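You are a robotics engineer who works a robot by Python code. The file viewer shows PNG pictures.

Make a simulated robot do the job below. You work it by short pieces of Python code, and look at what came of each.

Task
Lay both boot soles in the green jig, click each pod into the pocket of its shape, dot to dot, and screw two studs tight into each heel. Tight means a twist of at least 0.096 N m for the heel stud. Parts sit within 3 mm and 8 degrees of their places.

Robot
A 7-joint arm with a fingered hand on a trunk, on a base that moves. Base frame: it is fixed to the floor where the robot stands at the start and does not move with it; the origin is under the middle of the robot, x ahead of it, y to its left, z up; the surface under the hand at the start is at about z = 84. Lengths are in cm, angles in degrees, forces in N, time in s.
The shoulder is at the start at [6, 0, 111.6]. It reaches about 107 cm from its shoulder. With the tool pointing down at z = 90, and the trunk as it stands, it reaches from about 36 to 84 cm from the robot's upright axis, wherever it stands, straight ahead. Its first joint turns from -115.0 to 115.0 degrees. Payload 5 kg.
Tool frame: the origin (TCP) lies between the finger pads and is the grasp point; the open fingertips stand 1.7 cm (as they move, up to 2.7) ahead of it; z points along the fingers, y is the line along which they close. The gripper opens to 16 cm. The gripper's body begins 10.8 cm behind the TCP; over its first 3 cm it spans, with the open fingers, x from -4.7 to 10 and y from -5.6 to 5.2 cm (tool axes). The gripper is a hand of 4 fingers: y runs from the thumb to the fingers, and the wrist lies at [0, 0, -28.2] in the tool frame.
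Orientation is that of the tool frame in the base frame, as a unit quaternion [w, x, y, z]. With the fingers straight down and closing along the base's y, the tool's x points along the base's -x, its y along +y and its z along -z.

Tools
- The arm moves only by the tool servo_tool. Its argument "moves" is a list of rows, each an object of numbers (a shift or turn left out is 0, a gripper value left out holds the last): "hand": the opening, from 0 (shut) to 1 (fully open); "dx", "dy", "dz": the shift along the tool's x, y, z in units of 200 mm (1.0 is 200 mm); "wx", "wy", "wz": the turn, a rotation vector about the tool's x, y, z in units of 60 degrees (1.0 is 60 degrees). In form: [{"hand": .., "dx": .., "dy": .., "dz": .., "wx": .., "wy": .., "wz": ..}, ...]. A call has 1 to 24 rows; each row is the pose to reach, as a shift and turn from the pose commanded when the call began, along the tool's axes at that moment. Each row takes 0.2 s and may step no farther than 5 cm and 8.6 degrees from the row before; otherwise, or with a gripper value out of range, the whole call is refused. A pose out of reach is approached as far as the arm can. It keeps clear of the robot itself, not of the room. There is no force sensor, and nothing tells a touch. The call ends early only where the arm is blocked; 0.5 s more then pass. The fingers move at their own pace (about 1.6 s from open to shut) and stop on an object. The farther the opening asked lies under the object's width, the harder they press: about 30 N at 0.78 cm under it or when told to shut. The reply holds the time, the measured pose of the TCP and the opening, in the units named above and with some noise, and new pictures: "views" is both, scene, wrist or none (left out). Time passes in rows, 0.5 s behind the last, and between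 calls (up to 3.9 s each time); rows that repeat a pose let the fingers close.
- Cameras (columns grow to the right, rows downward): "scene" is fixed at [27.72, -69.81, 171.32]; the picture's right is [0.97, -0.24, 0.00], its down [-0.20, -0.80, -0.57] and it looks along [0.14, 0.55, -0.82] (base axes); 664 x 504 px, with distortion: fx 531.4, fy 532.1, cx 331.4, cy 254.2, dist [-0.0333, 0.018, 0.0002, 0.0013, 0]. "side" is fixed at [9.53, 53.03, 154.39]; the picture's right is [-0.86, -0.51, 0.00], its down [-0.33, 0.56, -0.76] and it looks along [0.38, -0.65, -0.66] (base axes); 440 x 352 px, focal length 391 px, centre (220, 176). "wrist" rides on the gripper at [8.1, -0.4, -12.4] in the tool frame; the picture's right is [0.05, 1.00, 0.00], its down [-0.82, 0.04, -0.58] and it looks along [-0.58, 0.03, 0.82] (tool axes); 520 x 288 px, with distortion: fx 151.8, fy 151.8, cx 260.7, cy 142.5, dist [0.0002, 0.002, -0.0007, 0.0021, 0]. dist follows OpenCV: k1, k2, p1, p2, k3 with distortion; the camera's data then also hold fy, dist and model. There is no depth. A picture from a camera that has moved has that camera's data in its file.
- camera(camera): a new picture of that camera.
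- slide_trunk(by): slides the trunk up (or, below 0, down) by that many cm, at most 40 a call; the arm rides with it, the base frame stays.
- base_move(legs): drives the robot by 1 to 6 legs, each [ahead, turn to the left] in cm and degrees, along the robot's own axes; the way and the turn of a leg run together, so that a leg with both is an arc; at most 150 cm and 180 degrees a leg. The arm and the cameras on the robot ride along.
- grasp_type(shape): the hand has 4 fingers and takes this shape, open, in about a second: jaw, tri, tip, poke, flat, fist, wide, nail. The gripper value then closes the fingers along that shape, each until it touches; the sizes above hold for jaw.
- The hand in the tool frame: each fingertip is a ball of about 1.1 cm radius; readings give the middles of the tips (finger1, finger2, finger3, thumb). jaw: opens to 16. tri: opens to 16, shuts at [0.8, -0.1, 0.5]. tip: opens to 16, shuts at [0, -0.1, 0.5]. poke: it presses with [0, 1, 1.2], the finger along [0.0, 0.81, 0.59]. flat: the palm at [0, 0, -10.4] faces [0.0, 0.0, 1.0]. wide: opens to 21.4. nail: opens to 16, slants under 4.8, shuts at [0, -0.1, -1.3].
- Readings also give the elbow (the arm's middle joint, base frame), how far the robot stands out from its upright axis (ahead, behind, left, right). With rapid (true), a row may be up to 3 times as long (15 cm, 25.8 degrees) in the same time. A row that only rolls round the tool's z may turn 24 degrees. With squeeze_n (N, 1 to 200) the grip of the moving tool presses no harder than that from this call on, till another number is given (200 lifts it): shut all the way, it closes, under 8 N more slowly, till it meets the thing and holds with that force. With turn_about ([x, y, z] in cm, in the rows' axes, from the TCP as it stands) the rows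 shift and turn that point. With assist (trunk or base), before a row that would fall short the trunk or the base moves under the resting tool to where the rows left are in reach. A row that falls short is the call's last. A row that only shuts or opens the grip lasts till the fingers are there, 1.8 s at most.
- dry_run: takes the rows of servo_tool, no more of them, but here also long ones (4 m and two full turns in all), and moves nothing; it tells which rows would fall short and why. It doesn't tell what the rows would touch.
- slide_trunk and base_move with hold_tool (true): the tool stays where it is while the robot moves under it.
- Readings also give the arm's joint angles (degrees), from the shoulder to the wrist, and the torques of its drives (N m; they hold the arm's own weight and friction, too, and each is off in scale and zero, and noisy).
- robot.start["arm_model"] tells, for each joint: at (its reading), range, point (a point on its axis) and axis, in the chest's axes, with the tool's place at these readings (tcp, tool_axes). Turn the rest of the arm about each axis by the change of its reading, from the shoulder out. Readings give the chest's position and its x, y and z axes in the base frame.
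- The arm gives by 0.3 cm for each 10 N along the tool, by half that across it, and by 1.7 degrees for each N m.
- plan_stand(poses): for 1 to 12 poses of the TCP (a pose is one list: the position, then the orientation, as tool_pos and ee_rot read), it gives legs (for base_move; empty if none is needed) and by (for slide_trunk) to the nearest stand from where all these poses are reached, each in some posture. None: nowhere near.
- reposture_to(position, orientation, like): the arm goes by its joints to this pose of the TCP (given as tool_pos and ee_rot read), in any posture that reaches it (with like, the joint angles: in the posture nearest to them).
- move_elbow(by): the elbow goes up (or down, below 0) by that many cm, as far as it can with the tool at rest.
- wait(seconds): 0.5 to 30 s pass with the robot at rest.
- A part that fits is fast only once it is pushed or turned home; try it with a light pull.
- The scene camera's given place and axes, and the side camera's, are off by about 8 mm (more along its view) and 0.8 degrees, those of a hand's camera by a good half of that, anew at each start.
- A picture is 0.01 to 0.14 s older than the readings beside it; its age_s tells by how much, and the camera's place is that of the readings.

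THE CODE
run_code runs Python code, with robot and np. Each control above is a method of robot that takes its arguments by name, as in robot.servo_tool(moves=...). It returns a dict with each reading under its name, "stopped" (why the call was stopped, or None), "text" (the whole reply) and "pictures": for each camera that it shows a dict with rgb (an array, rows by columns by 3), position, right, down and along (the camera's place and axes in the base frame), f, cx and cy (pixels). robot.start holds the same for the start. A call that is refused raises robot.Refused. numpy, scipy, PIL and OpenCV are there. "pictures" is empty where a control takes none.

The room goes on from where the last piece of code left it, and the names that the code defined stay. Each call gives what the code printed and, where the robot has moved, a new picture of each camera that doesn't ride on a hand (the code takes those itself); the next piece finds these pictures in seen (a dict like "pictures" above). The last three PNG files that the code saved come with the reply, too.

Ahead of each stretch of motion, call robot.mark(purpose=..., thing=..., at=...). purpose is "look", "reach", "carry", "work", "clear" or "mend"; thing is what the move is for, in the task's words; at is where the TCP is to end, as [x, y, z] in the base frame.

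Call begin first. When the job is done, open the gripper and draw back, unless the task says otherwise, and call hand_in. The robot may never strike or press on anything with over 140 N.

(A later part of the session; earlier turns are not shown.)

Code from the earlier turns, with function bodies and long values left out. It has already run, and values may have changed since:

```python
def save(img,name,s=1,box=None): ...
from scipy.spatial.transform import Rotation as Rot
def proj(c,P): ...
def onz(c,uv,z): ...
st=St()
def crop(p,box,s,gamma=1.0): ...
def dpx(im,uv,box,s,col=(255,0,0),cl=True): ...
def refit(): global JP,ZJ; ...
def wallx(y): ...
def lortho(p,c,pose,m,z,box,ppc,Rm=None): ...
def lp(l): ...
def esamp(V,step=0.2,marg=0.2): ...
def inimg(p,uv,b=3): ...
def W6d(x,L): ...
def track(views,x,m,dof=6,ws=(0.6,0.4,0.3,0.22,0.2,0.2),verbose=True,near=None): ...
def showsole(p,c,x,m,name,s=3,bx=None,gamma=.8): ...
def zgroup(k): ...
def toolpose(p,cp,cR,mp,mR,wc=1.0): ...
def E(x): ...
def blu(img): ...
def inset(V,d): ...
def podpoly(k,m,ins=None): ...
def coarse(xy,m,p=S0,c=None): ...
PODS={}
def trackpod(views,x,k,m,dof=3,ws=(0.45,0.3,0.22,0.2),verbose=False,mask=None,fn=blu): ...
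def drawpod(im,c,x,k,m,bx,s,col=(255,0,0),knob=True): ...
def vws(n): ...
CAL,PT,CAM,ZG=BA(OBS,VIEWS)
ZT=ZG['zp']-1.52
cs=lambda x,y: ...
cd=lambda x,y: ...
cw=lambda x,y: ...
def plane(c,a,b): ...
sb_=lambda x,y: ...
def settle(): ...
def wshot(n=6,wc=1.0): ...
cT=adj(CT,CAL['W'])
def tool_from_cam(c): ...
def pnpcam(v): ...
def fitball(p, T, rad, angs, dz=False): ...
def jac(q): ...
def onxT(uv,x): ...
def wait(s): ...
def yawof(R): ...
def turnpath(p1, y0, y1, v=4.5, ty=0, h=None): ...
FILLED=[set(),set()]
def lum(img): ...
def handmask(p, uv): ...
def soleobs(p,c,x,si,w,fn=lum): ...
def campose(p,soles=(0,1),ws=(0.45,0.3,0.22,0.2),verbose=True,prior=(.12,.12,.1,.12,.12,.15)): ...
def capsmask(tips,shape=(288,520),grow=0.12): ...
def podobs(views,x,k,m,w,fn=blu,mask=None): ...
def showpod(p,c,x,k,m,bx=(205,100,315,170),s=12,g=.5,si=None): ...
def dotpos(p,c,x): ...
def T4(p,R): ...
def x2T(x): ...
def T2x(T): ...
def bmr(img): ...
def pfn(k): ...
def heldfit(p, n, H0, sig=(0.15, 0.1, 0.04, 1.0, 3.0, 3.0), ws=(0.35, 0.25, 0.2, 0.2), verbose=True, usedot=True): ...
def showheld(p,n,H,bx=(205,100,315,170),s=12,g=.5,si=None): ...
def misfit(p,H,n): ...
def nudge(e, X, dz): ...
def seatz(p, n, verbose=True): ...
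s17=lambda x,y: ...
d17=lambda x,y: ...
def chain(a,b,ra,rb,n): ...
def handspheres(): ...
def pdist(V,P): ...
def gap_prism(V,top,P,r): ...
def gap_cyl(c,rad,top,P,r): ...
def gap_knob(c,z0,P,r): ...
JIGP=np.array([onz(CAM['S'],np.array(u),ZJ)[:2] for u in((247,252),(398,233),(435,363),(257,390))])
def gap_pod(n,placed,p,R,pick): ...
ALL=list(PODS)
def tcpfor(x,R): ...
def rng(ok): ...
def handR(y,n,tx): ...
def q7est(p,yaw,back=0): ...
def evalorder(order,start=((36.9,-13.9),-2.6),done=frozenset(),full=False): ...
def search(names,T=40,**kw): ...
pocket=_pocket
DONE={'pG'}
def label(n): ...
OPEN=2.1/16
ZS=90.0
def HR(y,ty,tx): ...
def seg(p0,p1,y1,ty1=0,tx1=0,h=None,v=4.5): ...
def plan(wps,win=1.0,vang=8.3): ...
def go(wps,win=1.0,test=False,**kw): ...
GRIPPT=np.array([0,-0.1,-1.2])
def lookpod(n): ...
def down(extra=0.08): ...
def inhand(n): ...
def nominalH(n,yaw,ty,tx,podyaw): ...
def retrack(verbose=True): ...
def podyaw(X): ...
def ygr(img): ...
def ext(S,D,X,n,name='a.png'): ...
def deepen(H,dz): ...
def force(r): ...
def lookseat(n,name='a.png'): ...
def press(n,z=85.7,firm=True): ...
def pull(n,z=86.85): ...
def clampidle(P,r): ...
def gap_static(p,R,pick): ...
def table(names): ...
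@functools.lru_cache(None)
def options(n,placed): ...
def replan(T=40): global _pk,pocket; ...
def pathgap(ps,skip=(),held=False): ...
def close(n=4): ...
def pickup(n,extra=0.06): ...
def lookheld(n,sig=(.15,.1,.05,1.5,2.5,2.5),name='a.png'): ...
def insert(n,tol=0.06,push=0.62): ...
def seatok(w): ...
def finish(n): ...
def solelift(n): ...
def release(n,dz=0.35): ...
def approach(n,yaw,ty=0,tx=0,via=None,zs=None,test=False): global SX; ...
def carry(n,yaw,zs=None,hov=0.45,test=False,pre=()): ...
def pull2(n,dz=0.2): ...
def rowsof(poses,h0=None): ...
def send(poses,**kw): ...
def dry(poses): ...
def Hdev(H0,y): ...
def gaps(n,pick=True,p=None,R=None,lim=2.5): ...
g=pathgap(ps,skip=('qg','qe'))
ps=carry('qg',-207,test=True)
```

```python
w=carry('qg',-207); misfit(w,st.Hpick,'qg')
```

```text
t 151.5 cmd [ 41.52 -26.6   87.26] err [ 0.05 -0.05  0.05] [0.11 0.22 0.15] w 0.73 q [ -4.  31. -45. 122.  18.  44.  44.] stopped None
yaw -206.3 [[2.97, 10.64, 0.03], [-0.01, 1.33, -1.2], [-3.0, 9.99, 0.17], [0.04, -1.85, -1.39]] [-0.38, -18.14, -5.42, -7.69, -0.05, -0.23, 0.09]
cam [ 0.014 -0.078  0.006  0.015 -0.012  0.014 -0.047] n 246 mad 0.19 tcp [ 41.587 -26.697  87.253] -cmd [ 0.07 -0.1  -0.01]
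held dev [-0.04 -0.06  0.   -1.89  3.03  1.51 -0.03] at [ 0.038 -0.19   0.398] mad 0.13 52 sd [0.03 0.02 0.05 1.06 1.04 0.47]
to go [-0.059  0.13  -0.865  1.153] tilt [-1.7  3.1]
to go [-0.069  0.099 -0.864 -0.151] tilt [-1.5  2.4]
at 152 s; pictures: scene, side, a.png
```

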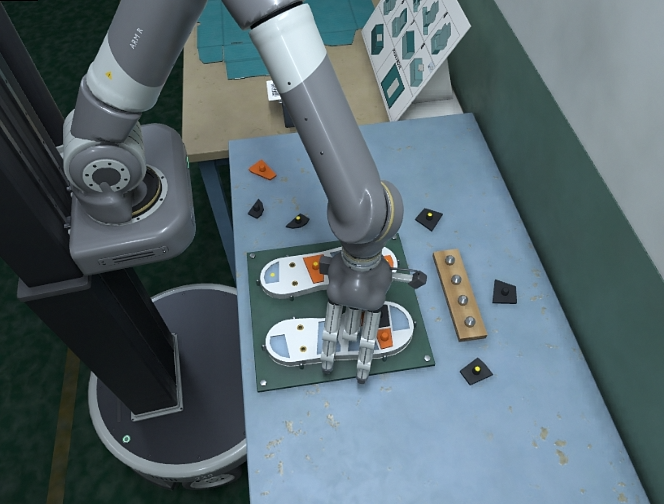

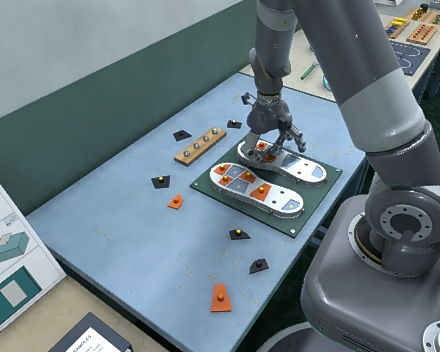

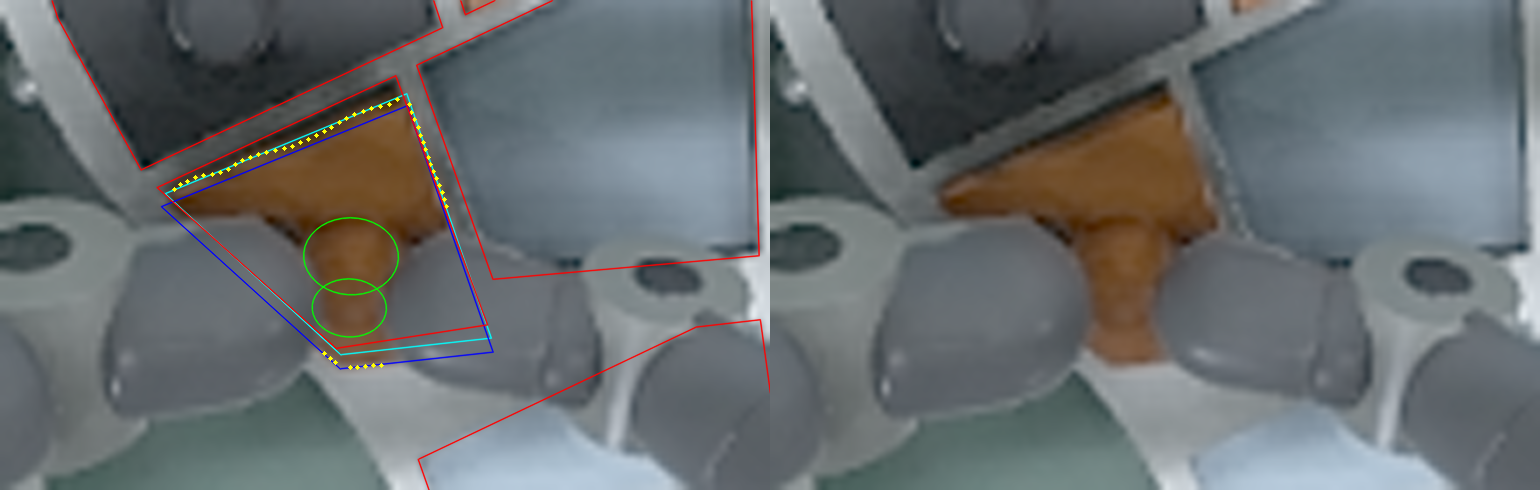

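```python
def avgH(A,B,s=0.5):
    R=Rot.from_matrix(A[:3,:3]); d=(R.inv()*Rot.from_matrix(B[:3,:3])).as_rotvec()
    return T4(A[:3,3]*(1-s)+B[:3,3]*s,(R*Rot.from_rotvec(d*s)).as_matrix())
st.H=avgH(st.H,st.Hpick); st.e,st.X=misfit(w,st.H,'qg')
insert('qg',push=0.88); w=lookseat('qg')
```

```text
to go [-0.064  0.114 -0.865  0.501] tilt [-1.6  2.7]
t 152.9 cmd [ 41.45 -26.48  85.51] err [ 0.2  -0.11  0.86] [ 0.15 -0.13  0.13] w 1.16 q [ -2.  32. -43. 123.  20.  43.  42.] stopped None
F 20.1 [[2.97, 10.64, 0.03], [-0.01, 1.4, -1.28], [-3.0, 9.99, 0.17], [-0.04, -1.77, -1.58]] zoff -0.03
cam [ 0.055  0.095 -0.115  0.009  0.033 -0.17  -0.072] n 231 mad 0.18 tcp [ 41.585 -26.484  86.372] -cmd [ 0.13 -0.    0.86]
seat {}
at 153 s; pictures: scene, side, a.png
```

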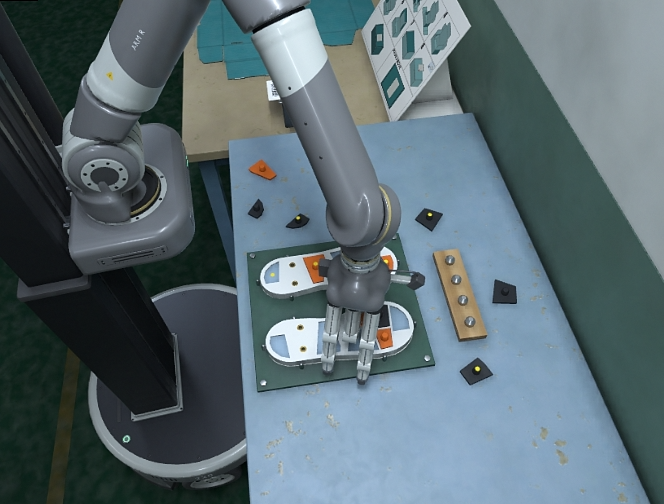

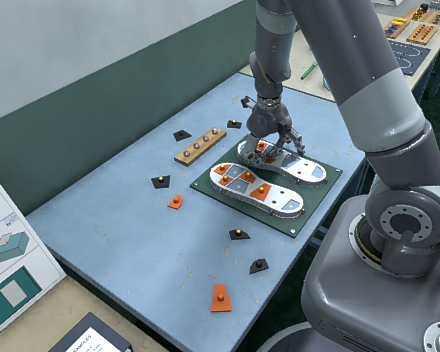

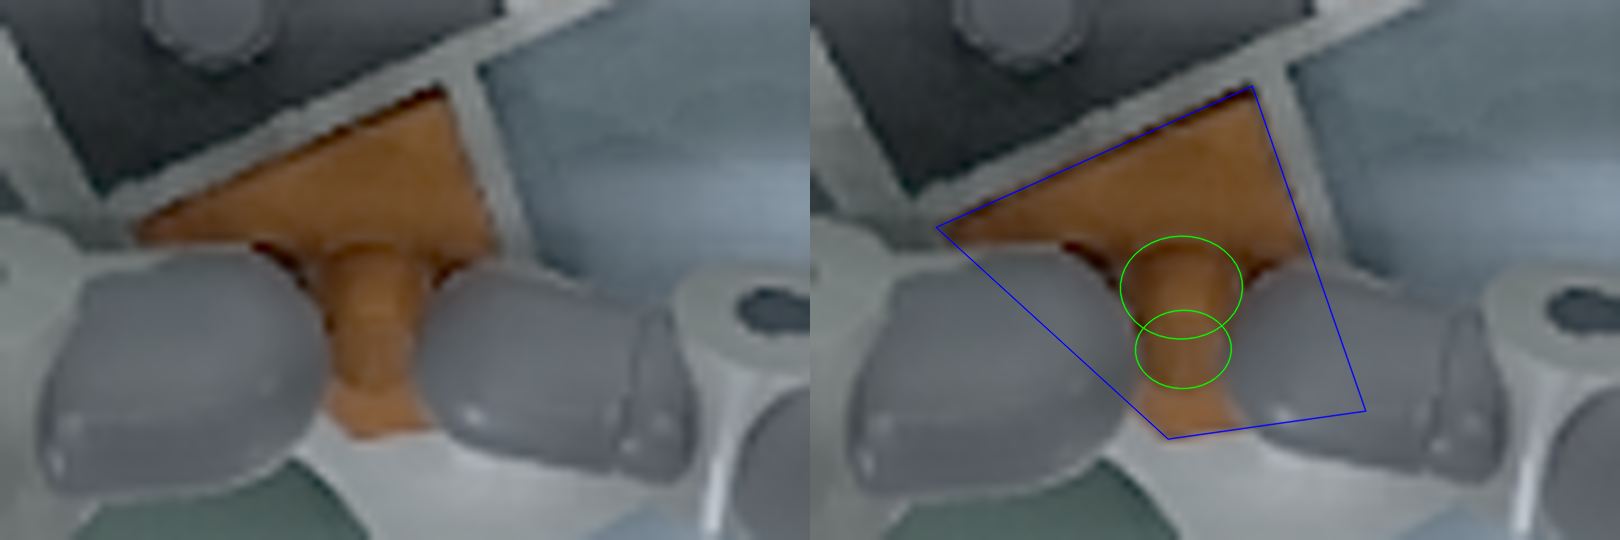

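```python
pull('qg',86.86); solelift('qg')
```

```text
t 153.9 cmd [ 41.45 -26.48  86.83] err [-0.04  0.   -0.  ] [ 0.09  0.11 -0.13] w 0.69 q [ -3.  31. -44. 123.  19.  44.  43.] stopped None
F -0.7 [[3.01, 10.49, -0.01], [-0.04, 1.3, -1.2], [-3.0, 9.99, 0.17], [-0.03, -1.68, -1.55]]
cam [-0.03  -0.198 -0.005 -0.053  0.275 -0.385 -0.051] n 240 mad 0.19 tcp [ 41.529 -26.498  86.804] -cmd [ 0.07 -0.01 -0.03]
seat {}
sole lifted at the pod by about 0.1
fixed cams: sole [-0.11  0.04  0.05 -0.35  0.05 -0.38] rise at pod 0.033
at 154 s; pictures: scene, side, b.png
```

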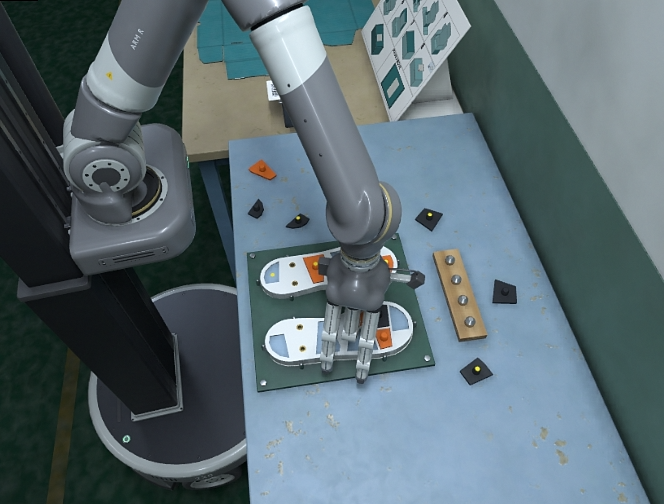

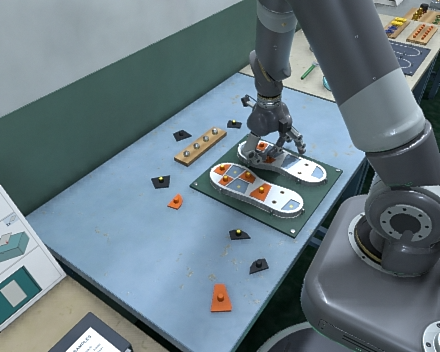

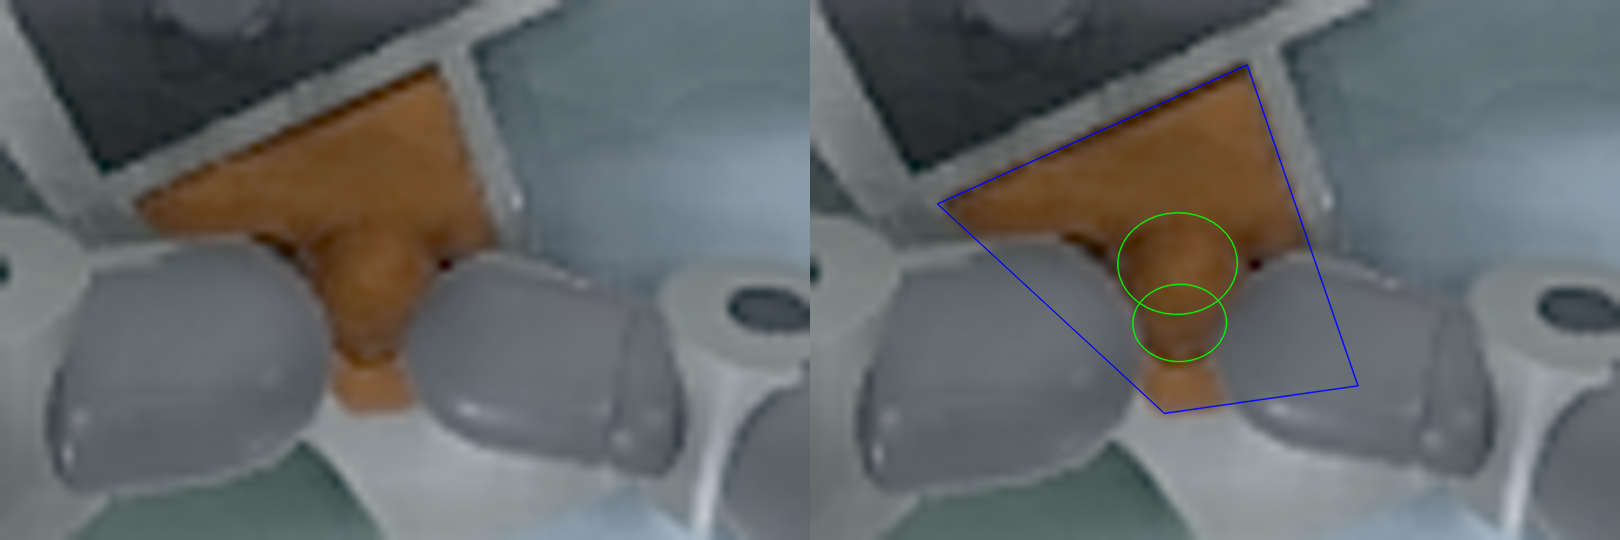

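```python
FILLED[1].add('f2'); DONE.add('qg')
print(GRIPPT,ZS,OPEN)
print([onz(CAM['D'],np.array(u,float),ZT).round(1) for u in [(240,73),(378,141)]])
n='qd'
for a in range(-200,-150,5):
    R=HR(a,0,0); p=PODS[n]['x'][:3]+[0,0,1.56]-R@GRIPPT; print(a,gaps(n,True,p,R))
print(pocket(n))
for a in range(-165,-120,5):
    R=HR(a,0,0); p=pocket(n)[:3]+[0,0,1.56]-R@GRIPPT; print('place',a,gaps(n,False,p,R))
```

```text
[ 0.  -0.1 -1.2] 90.0 0.13125
[array([ 74.6, -73.1,  83.9]), array([ 17. , -54.3,  83.9])]
-200 {'wallh': 0.69, 'blocki': -0.26, 'pF': 1.57}
-195 {'wallh': 0.52, 'blocki': 0.58, 'pF': 2.32}
-190 {'wallh': 0.41, 'blocki': 1.45}
-185 {'wallh': 0.36, 'blocki': 2.32}
-180 {'wallh': 0.38}
-175 {'wallh': 0.47}
-170 {'wallh': 0.61}
-165 {'wallh': 0.82}
-160 {'wallh': 1.09, 'walli': 1.67}
-155 {'wallh': 1.41, 'blockh': 2.31, 'walli': 0.78}
[ 41.471 -30.583  85.98    0.      0.     -4.511]
place -165 {'qf': 1.9, 'qg': -0.49}
place -160 {'platei': 2.02, 'qf': 1.77, 'qg': -0.29}
place -155 {'platei': 1.51, 'qf': 1.58, 'qg': -0.02}
place -150 {'platei': 1.05, 'qf': 1.4, 'qg': 0.29}
place -145 {'platei': 0.78, 'qf': 1.22, 'qg': 0.6}
place -140 {'platei': 0.76, 'jigi': 2.18, 'qf': 0.99, 'qg': 0.92}
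place -135 {'platei': 0.76, 'jigi': 1.8, 'qf': 0.68, 'qg': 1.25}
place -130 {'platei': 0.76, 'jigi': 1.38, 'qf': 0.38, 'qg': 1.46}
place -125 {'platei': 0.76, 'jigi': 1.0, 'qf': 0.1, 'qg': 1.65}
at 154 s; pictures: none, as the robot has not moved
```

```python
for ty in(-5,5):
  for a in (-190,-185,-180):
    R=HR(a,ty,0); p=PODS[n]['x'][:3]+[0,0,1.56]-R@GRIPPT; print(ty,a,gaps(n,True,p,R,3))
res=[]
for x in np.arange(40,56,2.):
  for y in np.arange(-46,-38,1.):
    for b in range(-190,-79,10):
        c=b-62; m=9
        for yy in (b,b-20,b-40,c):
            R=HR(yy,0,0); p=np.r_[x,y,ZT+1.56]-R@GRIPPT; g=gaps(n,True,p,R,9); m=min([m]+list(g.values()))
        edge=gap_prism(JIGP,ZJ,np.array([[x,y,ZT]]),np.array([3.3]))
        if m>1.2 and edge>0.8: res.append((round(np.hypot(x-70.4,y+26.7)+np.hypot(x-41.5,y+30.6),1),x,y,b,m,round(edge,1)))
res.sort(); print(res[:25])
```

```text
-5 -190 {'wallh': -0.55, 'blocki': 1.47}
-5 -185 {'wallh': -0.6, 'blocki': 2.34}
-5 -180 {'wallh': -0.58}
5 -190 {'wallh': 1.43, 'blocki': 1.41}
5 -185 {'wallh': 1.39, 'blocki': 2.18}
5 -180 {'wallh': 1.41, 'blocki': 2.98}
[(np.float64(42.2), np.float64(54.0), np.float64(-44.0), -140, 1.39, np.float64(3.6)), (np.float64(42.2), np.float64(54.0), np.float64(-44.0), -130, 1.58, np.float64(3.6)), (np.float64(42.2), np.float64(54.0), np.float64(-44.0), -120, 1.62, np.float64(3.6)), (np.float64(42.2), np.float64(54.0), np.float64(-44.0), -110, 1.56, np.float64(3.6)), (np.float64(42.2), np.float64(54.0), np.float64(-44.0), -100, 1.46, np.float64(3.6)), (np.float64(42.3), np.float64(52.0), np.float64(-44.0), -190, 1.51, np.float64(3.6)), (np.float64(42.3), np.float64(52.0), np.float64(-44.0), -180, 1.51, np.float64(3.6)), (np.float64(42.3), np.float64(52.0), np.float64(-44.0), -170, 1.51, np.float64(3.6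)), (np.float64(42.3), np.float64(52.0), np.float64(-44.0), -160, 1.51, np.float64(3.6)), (np.float64(42.3), np.float64(52.0), np.float64(-44.0), -150, 1.51, np.float64(3.6)), (np.float64(42.3), np.float64(52.0), np.float64(-44.0), -140, 1.51, np.float64(3.6)), (np.float64(42.3), np.float64(52.0), np.float64(-44.0), -130, 1.51, np.float64(3.6)), (np.float64(42.3), np.float64(52.0), np.float64(-44.0), -120, 1.51, np.float64(3.6)), (np.float64(42.3), np.float64(52.0), np.float64(-44.0), -110, 1.55, np.float64(3.6)), (np.float64(42.6), np.float64(50.0), np.float64(-44.0), -190, 1.64, np.float64(3.7)), (np.float64(42.6), np.float64(50.0), np.float64(-44.0), -180, 1.64, np.float64(3.7)), (np.float64(42.6), np.float64(50.0), np.float64(-44.0), -170, 1.64, np.float64(3.7)), (np.float64(42.6), np.float64(50.0), np.float64(-44.0), -160, 1.64, np.float64(3.7)), (np.float64(42.6), np.float64(50.0), np.float64(-44.0), -150, 1.64, np.float64(3.7)), (np.float64(42.6), np.float64(50.0), np.float64(-44.0), -140, 1.64, np.float64(3.7)), (np.float64(42.6), np.float64(50.0), np.float64(-44.0), -130, 1.65, np.float64(3.7)), (np.float64(42.6), np.float64(50.0), np.float64(-44.0), -120, 1.64, np.float64(3.7)), (np.float64(42.6), np.float64(50.0), np.float64(-44.0), -110, 1.69, np.float64(3.7)), (np.float64(43.2), np.float64(48.0), np.float64(-44.0), -190, 1.78, np.float64(3.9)), (np.float64(43.2), np.float64(48.0), np.float64(-44.0), -180, 1.78, np.float64(3.9))]
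at 154 s; pictures: none, as the robot has not moved
```

```python
ps=approach('qd',-187,ty=5,test=True); g=pathgap(ps,skip=('qg','qd')); print(g)
assert all(v[0]>0.3 for v in g.values())
release('qg',0.2); w=approach('qd',-187,ty=5); print(gaps('qd'))
```

```text
12 {} every row is in reach
{'jigh': (1.01, 0), 'jigi': (1.21, 0), 'wallh': (1.4, 11)}
t 154.8 cmd [ 41.45 -26.48  86.63] err [-0.07  0.04  0.03] [-0.13  0.17  0.01] w 1.73 q [ -3.  31. -44. 123.  19.  43.  43.] stopped None
[[3.07, 11.08, -0.46], [-0.01, 1.99, -1.11], [-3.03, 10.7, -0.21], [-0.03, -2.22, -1.35]]
t 157.7 cmd [ 70.5  -26.81  86.53] err [-0.09 -0.06  0.05] [0.08 0.17 0.23] w 2.06 q [  5.  55. -32.  72.  15.  66.  37.] stopped None
sole 0 [ 39.766 -14.799  -4.362] moved [-0.   -0.   -0.01] vs jig [-0.01 -0.02  0.52] n 672 0.14
sole 1 [ 38.488 -28.381  -4.89 ] moved [-0.09  0.05 -0.38] vs jig [-0.03  0.13 -0.1 ] n 766 0.15
pod [ 70.539 -26.661  83.906   0.      0.    247.995] mad 0.1 90
was [ 70.406 -26.701 248.148]
to grip [ 0.048  0.058 -2.223] tips [[3.03, 12.26, -1.22], [-0.02, 2.15, -1.13], [-2.99, 12.08, -1.21], [-0.05, -2.26, -1.41]]
{'wallh': 1.36, 'blocki': 1.89}
at 158 s; pictures: scene, side, a.png
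```

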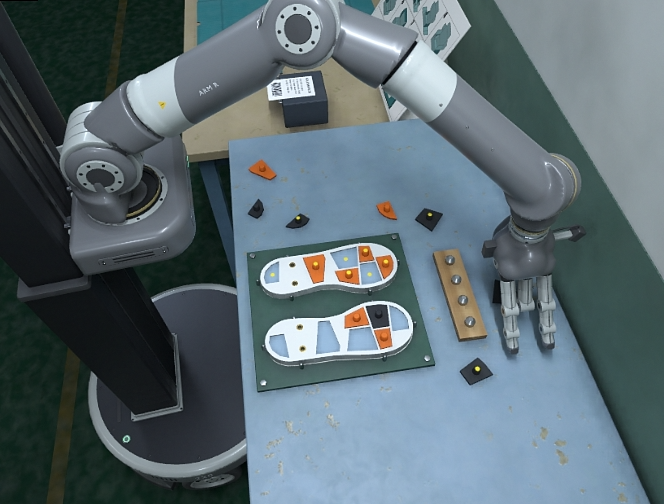

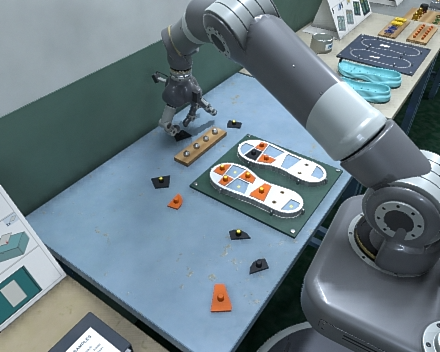

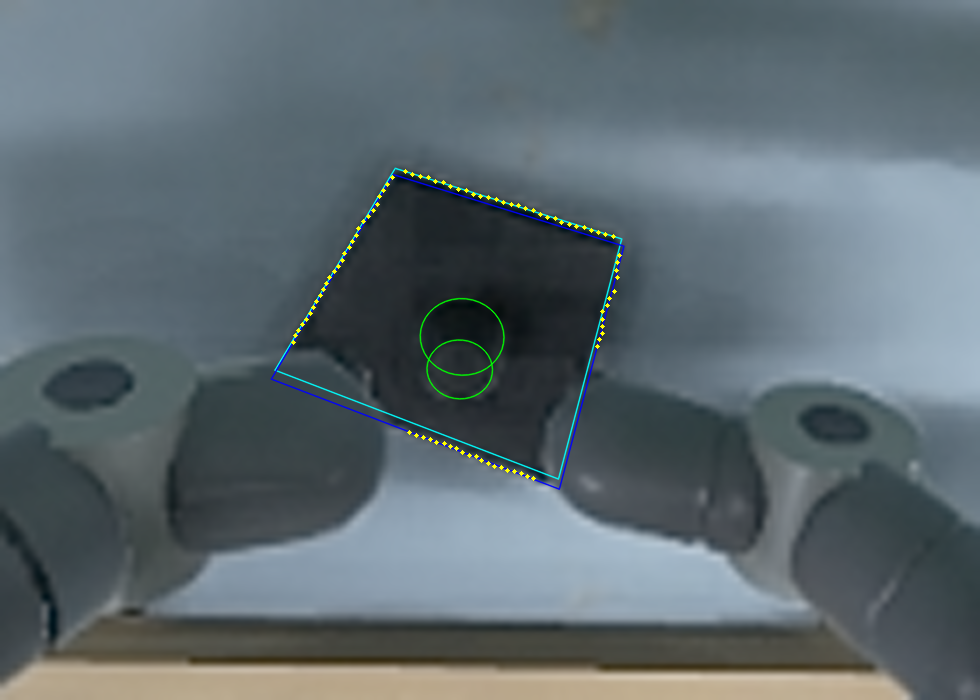

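```python
pickup('qd'); st.Hpick=st.H.copy(); st.wpick=st.w
def setdown(n,xy,yaw,test=False):
    R=HR(yaw,st.ty,st.tx); pe=np.r_[xy,ZT+0.03]-R@st.H[:3,3]; zs=90.2
    p0=np.r_[st.p[:2],zs]; p1=np.r_[pe[:2],zs-1.5]; p0=p0+(p1-p0)*[.04,.04,0]
    wp=[(st.p+[0,0,1.0],None,None,0.8),(p0,None,None,2.6)]+seg(p0,np.r_[pe[:2],zs],yaw,st.ty,st.tx)+[(pe+[0,0,1.2],None,None,2.4),(pe,None,None,0.8)]
    if test: return go(wp,test=True)
    robot.mark(purpose='carry',thing=label(n),at=[float(a) for a in pe])
    r=go(wp); st.yaw=yaw; X=T4(st.p,st.R)@st.H; PODS[n]['x']=np.array([xy[0],xy[1],ZT,0,0,podyaw(X[:3,:3])]); print(PODS[n]['x']); return r
ps=setdown('qd',(51,-44),-120,test=True); print(pathgap(ps,skip=('qd',)))
```

```text
t 158.8 cmd [ 70.55 -26.76  84.25] err [ 0.09 -0.03  0.25] [-0.04  0.06  0.22] w 2.07 q [  5.  57. -31.  72.  16.  64.  37.] stopped None
[0.06, -28.44, -5.79, -9.16, 0.03, -0.28, 0.15]
F 2.5
t 159.9 cmd [ 70.55 -26.76  84.25] err [0.01 0.03 0.18] [-0.04  0.18  0.22] w 0.94 q [  5.  57. -31.  72.  16.  64.  37.] stopped None
[[3.03, 11.99, -0.99], [0.01, 1.27, -1.19], [-3.05, 12.05, -1.14], [-0.05, -1.88, -1.47]] [-0.38, -29.22, -5.51, -9.44, 0.16, -0.03, 0.09]
held dev [-0.06 -0.03  0.02  1.23 -0.88  0.81 -0.12] at [-0.224 -0.164  0.411] mad 0.12 72 sd [0.03 0.02 0.04 0.92 0.7  0.41]
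16 {} every row is in reach
{'wallh': (1.36, 0)}
at 160 s; pictures: scene, side, c.png
```

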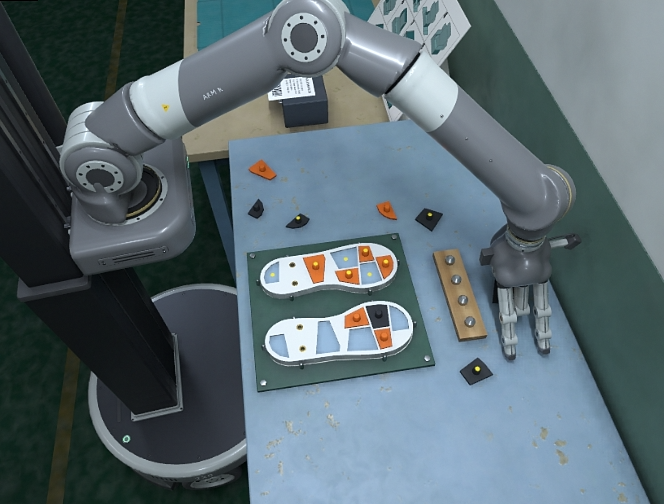

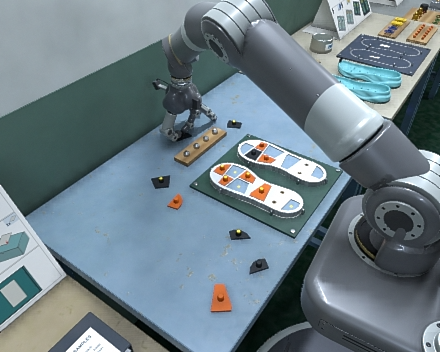

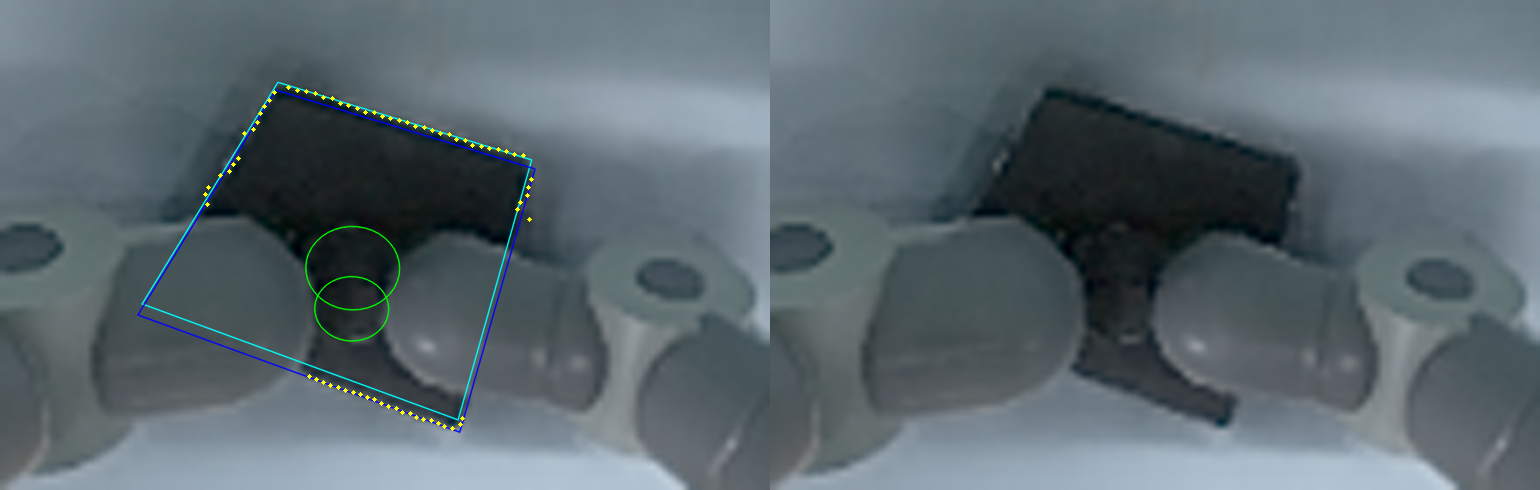

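```python
r=setdown('qd',(51,-44),-120); print(r['fingertips'])
w=wshot(6); w['hm']=capsmask(r['fingertips']); campose(w); H=heldfit(w,'qd',st.H0,(.15,.1,.05,1.5,2.5,2.5)); X=T4(w['tp'],w['tR'])@H; print(T2x(X)); save(np.hstack([showheld(w,'qd',H,s=7),crop(w,(205,100,315,170),7,.5)]),'a.png')
```

```text
t 163.5 cmd [ 51.24 -43.92  84.37] err [ 0.2  -0.3   0.69] [-1.08 -1.05 -0.16] w 0.92 q [ 37.  47. -14.  84.   3.  60. -45.] stopped None
[ 51.    -44.     83.906   0.      0.    -45.703]
[[3.0, 9.98, 0.22], [-0.03, 1.36, -1.26], [-3.01, 10.16, 0.16], [-0.06, -1.76, -1.51]]
cam [ 0.11   0.095 -0.094 -0.035 -0.115  0.038 -0.14 ] n 84 mad 0.17 tcp [ 51.276 -44.071  84.841] -cmd [ 0.04 -0.15  0.48]
held dev [-0.05 -0.03  0.01  0.64 -0.88  0.47 -0.1 ] at [-0.214 -0.152  0.407] mad 0.11 76 sd [0.03 0.02 0.04 0.9  0.56 0.34]
[ 51.062 -44.155  84.415  -1.061  -0.847 -45.616]
at 164 s; pictures: scene, side, a.png
```

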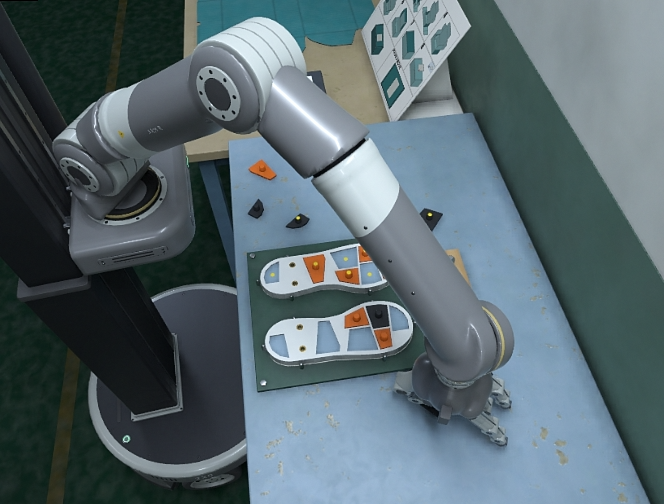

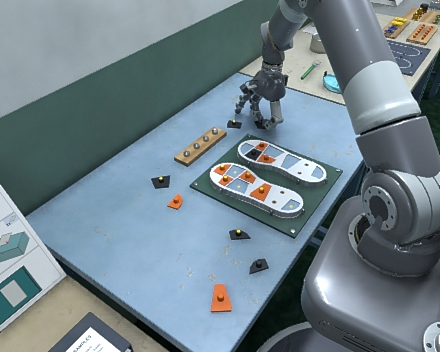

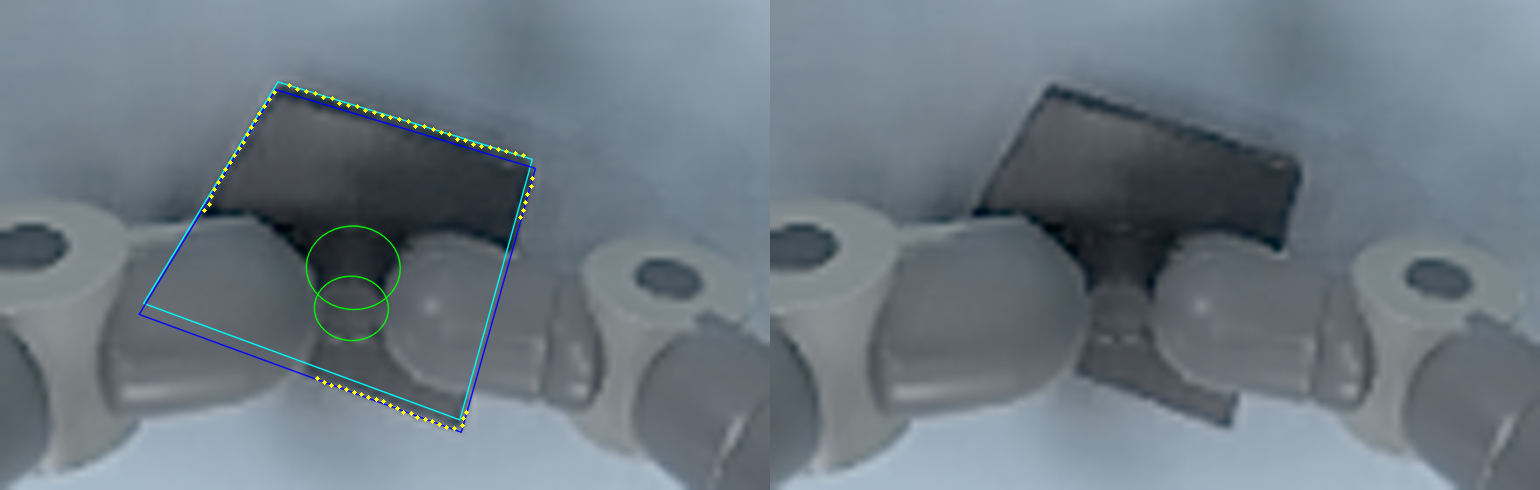

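```python
R1=HR(st.yaw,3,3.5); p1=st.p+[0,0,0.05]
r=send([(p1,HR(st.yaw,4,2),st.h),(p1,R1,st.h)]); st.ty,st.tx=3,3.5; print(r['fingertips'])
w=wshot(6); w['hm']=capsmask(r['fingertips']); campose(w); H=heldfit(w,'qd',st.H0,(.15,.1,.05,2.5,3.5,2.5)); X=T4(w['tp'],w['tR'])@H; print(T2x(X))
```

```text
t 164.4 cmd [ 51.24 -43.92  84.42] err [ 0.09 -0.23  0.  ] [-0.36 -0.21 -0.02] w 0.92 q [ 36.  46. -14.  88.   5.  54. -43.] stopped None
[[3.0, 9.98, 0.22], [-0.03, 1.36, -1.26], [-3.01, 10.16, 0.16], [-0.06, -1.76, -1.51]]
cam [ 0.017 -0.017 -0.063  0.003 -0.051  0.014 -0.091] n 66 mad 0.18 tcp [ 51.232 -43.976  84.464] -cmd [-0.   -0.06  0.05]
held dev [-0.06 -0.03  0.01  1.48 -0.78  0.11 -0.09] at [-0.215 -0.169  0.405] mad 0.09 76 sd [0.03 0.03 0.04 1.01 0.56 0.36]
[ 51.011 -44.074  84.039  -2.312  -2.938 -45.283]
at 164 s; pictures: scene, side
```

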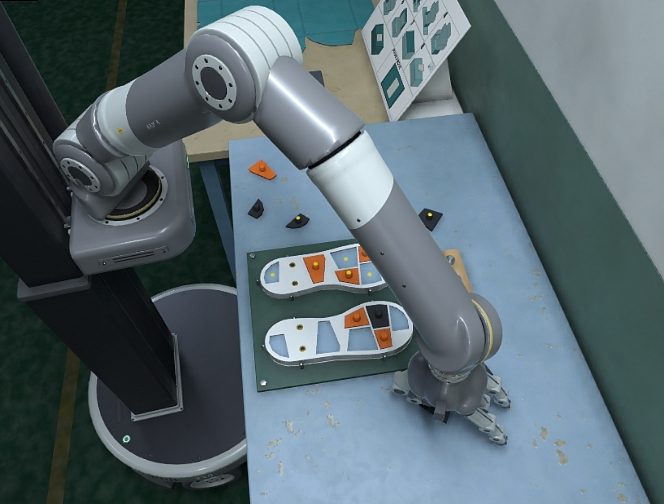

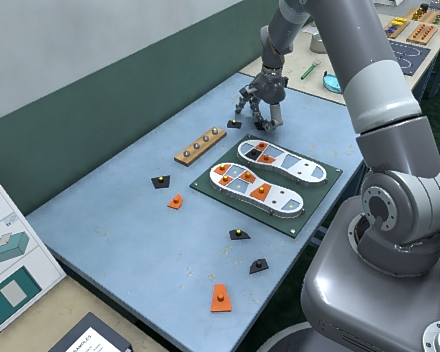

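```python
PODS['qd']['x']=np.array([51.0,-44.06,ZT,0,0,-45.4])
robot.mark(purpose='reach',thing=label('qd'),at=[51.0,-44.1,84.3])
r=send([(st.p,st.R,OPEN),(st.p,st.R,OPEN)],squeeze_n=30); print(r['fingertips'])
def regrip(n,yaw,tx=0):
    R=HR(yaw,0,tx); hv=PODS[n]['x'][:3]+[0,0,1.62+2.2]-R@GRIPPT; p0=st.p+[0,0,1.5]
    r=go([(p0,None,None,0.9)]+seg(p0,hv,yaw,0,tx)); st.yaw,st.ty,st.tx=yaw,0,tx; st.n=n
    return lookpod(n)
w=regrip('qd',-182); print(gaps('qd'))
```

```text
t 165.8 cmd [ 51.24 -43.92  84.42] err [ 0.11 -0.18 -0.01] [-0.41 -0.12 -0.02] w 1.9 q [ 36.  46. -14.  88.   5.  54. -43.] stopped None
[[3.0, 9.98, 0.22], [0.0, 1.77, -1.28], [-3.07, 10.37, -0.03], [-0.03, -2.35, -1.5]]
t 168.4 cmd [ 51.   -44.16  86.53] err [ 0.03 -0.03 -0.01] [-0.12 -0.23 -0.29] w 2.12 q [ 22.  49. -34.  84.  13.  64.  10.] stopped None
cam [ 0.015 -0.031  0.048 -0.081  0.183 -0.276 -0.033] n 262 mad 0.15 tcp [ 51.019 -44.195  86.484] -cmd [ 0.02 -0.04 -0.04]
pod [ 50.981 -44.003  83.906   0.      0.    -44.649] mad 0.08 106
was [ 51.   -44.06 -45.4 ]
to grip [-0.04   0.088 -2.158] tips [[2.94, 12.38, -1.37], [-0.07, 2.1, -1.26], [-3.04, 12.47, -1.49], [-0.02, -2.28, -1.39]]
{'plate': 1.58}
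at 168 s; pictures: scene, side, a.png
```

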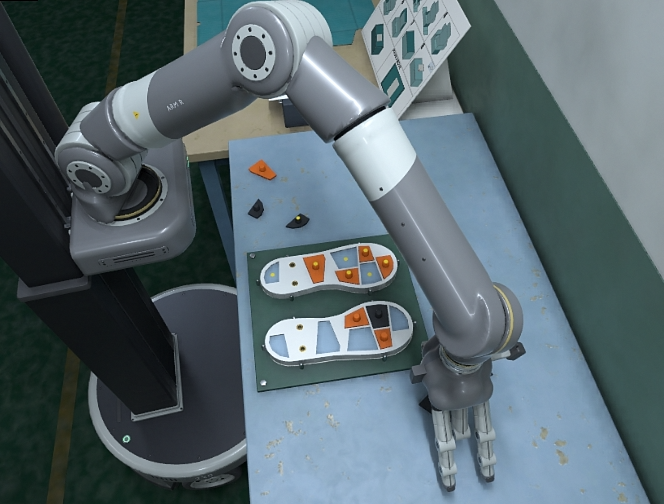

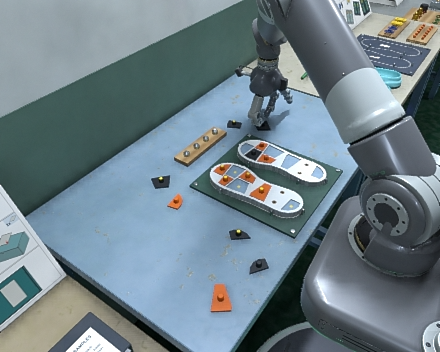

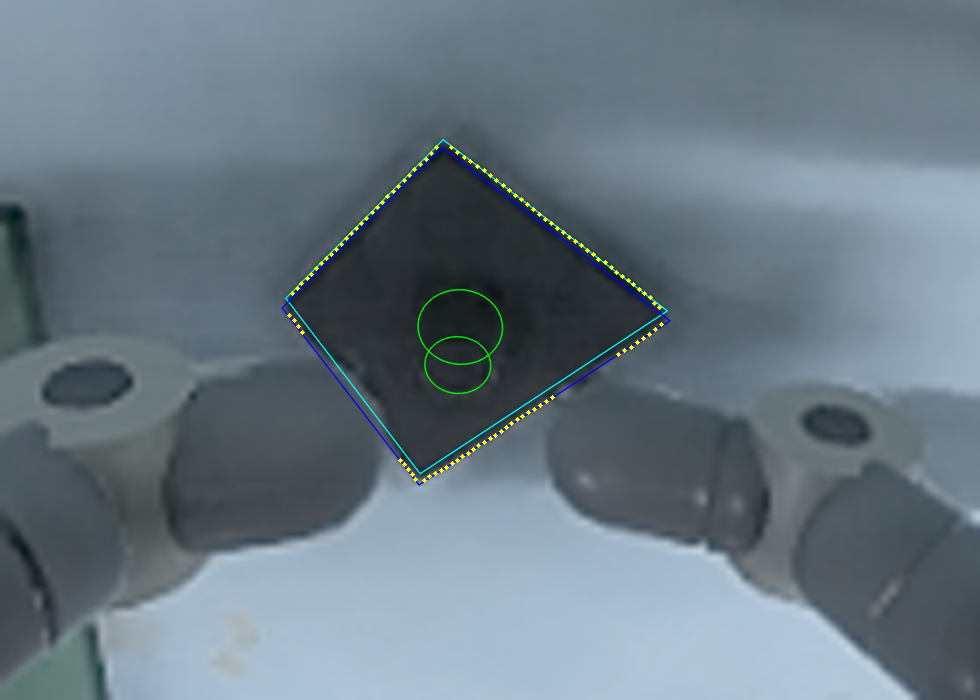

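```python
pickup('qd'); st.Hpick=st.H.copy(); st.wpick=st.w; ps=carry('qd',-142,test=True); print(pathgap(ps,skip=('qd',)))
```

```text
t 169.4 cmd [ 50.96 -44.07  84.31] err [-0.03 -0.06  0.09] [-0.23 -0.11 -0.18] w 2.16 q [ 23.  51. -32.  85.  15.  62.  10.] stopped None
[0.49, -27.04, -5.95, -8.81, 0.02, -0.36, 0.06]
F 2.4
t 170.5 cmd [ 50.96 -44.07  84.31] err [-0.04 -0.09  0.05] [-0.23 -0.11 -0.18] w 0.93 q [ 23.  51. -32.  85.  15.  62.  10.] stopped None
[[2.98, 12.2, -1.26], [-0.01, 1.37, -1.21], [-3.02, 12.11, -1.14], [-0.02, -1.77, -1.42]] [0.15, -26.61, -5.86, -8.9, 0.0, 0.05, 0.07]
held dev [-0.    0.02  0.02  0.29 -0.43 -0.13 -0.12] at [-0.013 -0.088  0.418] mad 0.08 76 sd [0.03 0.02 0.05 0.77 0.83 0.22]
12 {} every row is in reach
{'plate': (1.8, 0), 'jigh': (1.09, 11), 'qf': (1.37, 11), 'qg': (1.26, 11)}
at 171 s; pictures: scene, side, c.png
```

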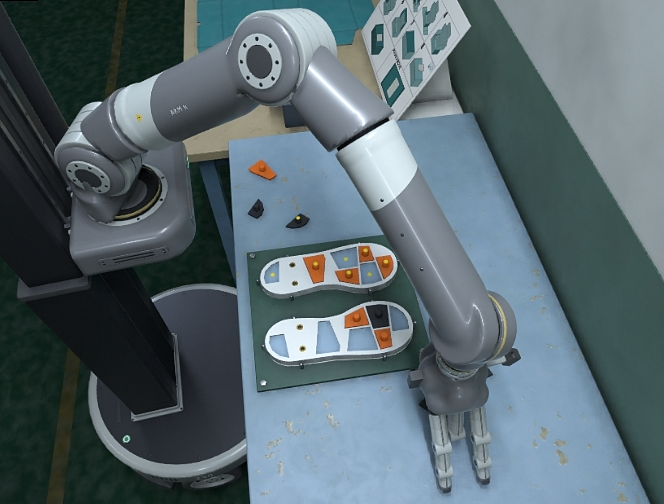

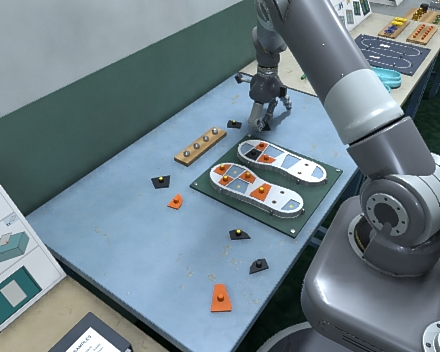

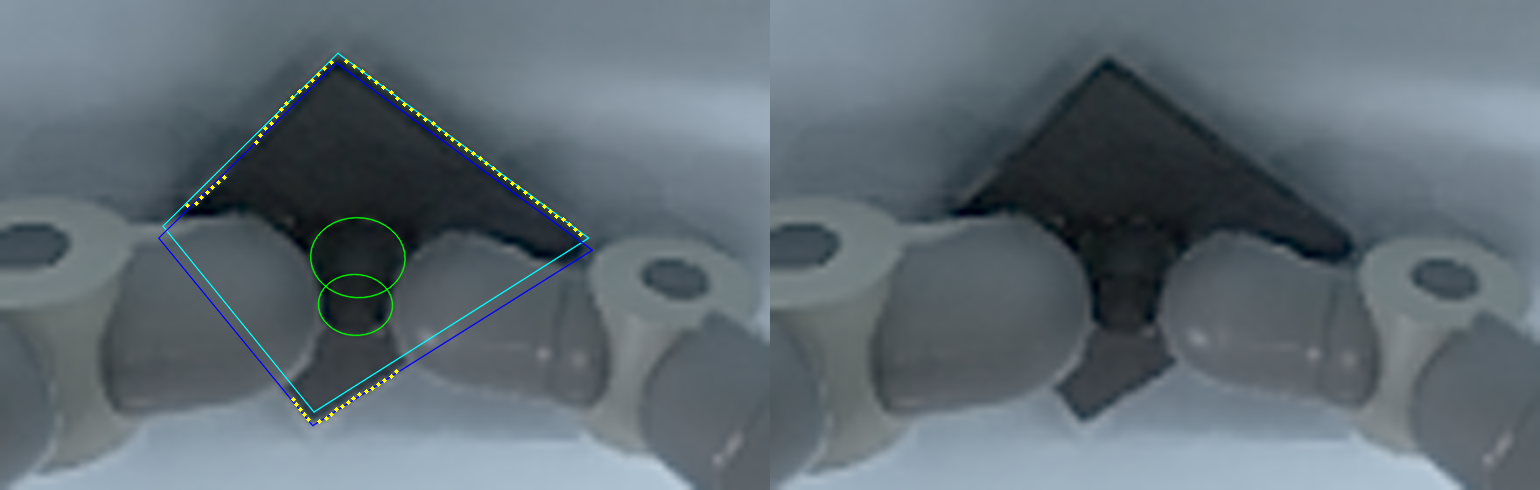

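```python
w=carry('qd',-142)
def showH(n,H,w,bx=(225,100,300,165),s=11,name='b.png'):
    k,m=PODS[n]['k'],PODS[n]['m']; im=crop(w,bx,s,.35); im2=im.copy(); V=podpoly(k,m); x=T2x(H); dpx(im2,proj(cT,W6d(x,np.c_[V,np.zeros(len(V))])),bx,s,(0,255,255)); drawpod(im2,cT,x,k,m,bx,s,(0,0,255)); save(np.hstack([im,im2]),name)
Hp=T4([0,-0.02,0],np.eye(3))@st.Hpick; showH('qd',Hp,w); misfit(w,Hp,'qd')
```

```text
t 173.3 cmd [ 41.43 -30.61  87.27] err [ 0.13 -0.21  0.05] [ 0.11  0.04 -0.07] w 0.69 q [ 19.  28. -26. 118.   8.  45. -17.] stopped None
yaw -142.4 [[3.01, 9.97, 0.17], [0.01, 1.28, -1.16], [-2.99, 9.99, 0.28], [-0.02, -1.77, -1.42]] [-0.25, -19.82, -3.53, -9.05, -0.02, -0.12, 0.12]
cam [-0.004 -0.042  0.061  0.01  -0.006  0.08  -0.119] n 178 mad 0.17 tcp [ 41.518 -30.58   87.271] -cmd [0.09 0.03 0.  ]
held dev [ 0.16  0.   -0.01  0.95 -0.83 -0.27  0.14] at [ 0.133 -0.121  0.386] mad 0.1 67 sd [0.03 0.02 0.05 0.85 0.8  0.23]
to go [-0.183 -0.15  -0.905  0.004] tilt [ 1.2 -0.4]
to go [-0.075 -0.051 -0.873  0.14 ] tilt [ 0.5 -0.1]
at 173 s; pictures: scene, side, a.png, b.png
```

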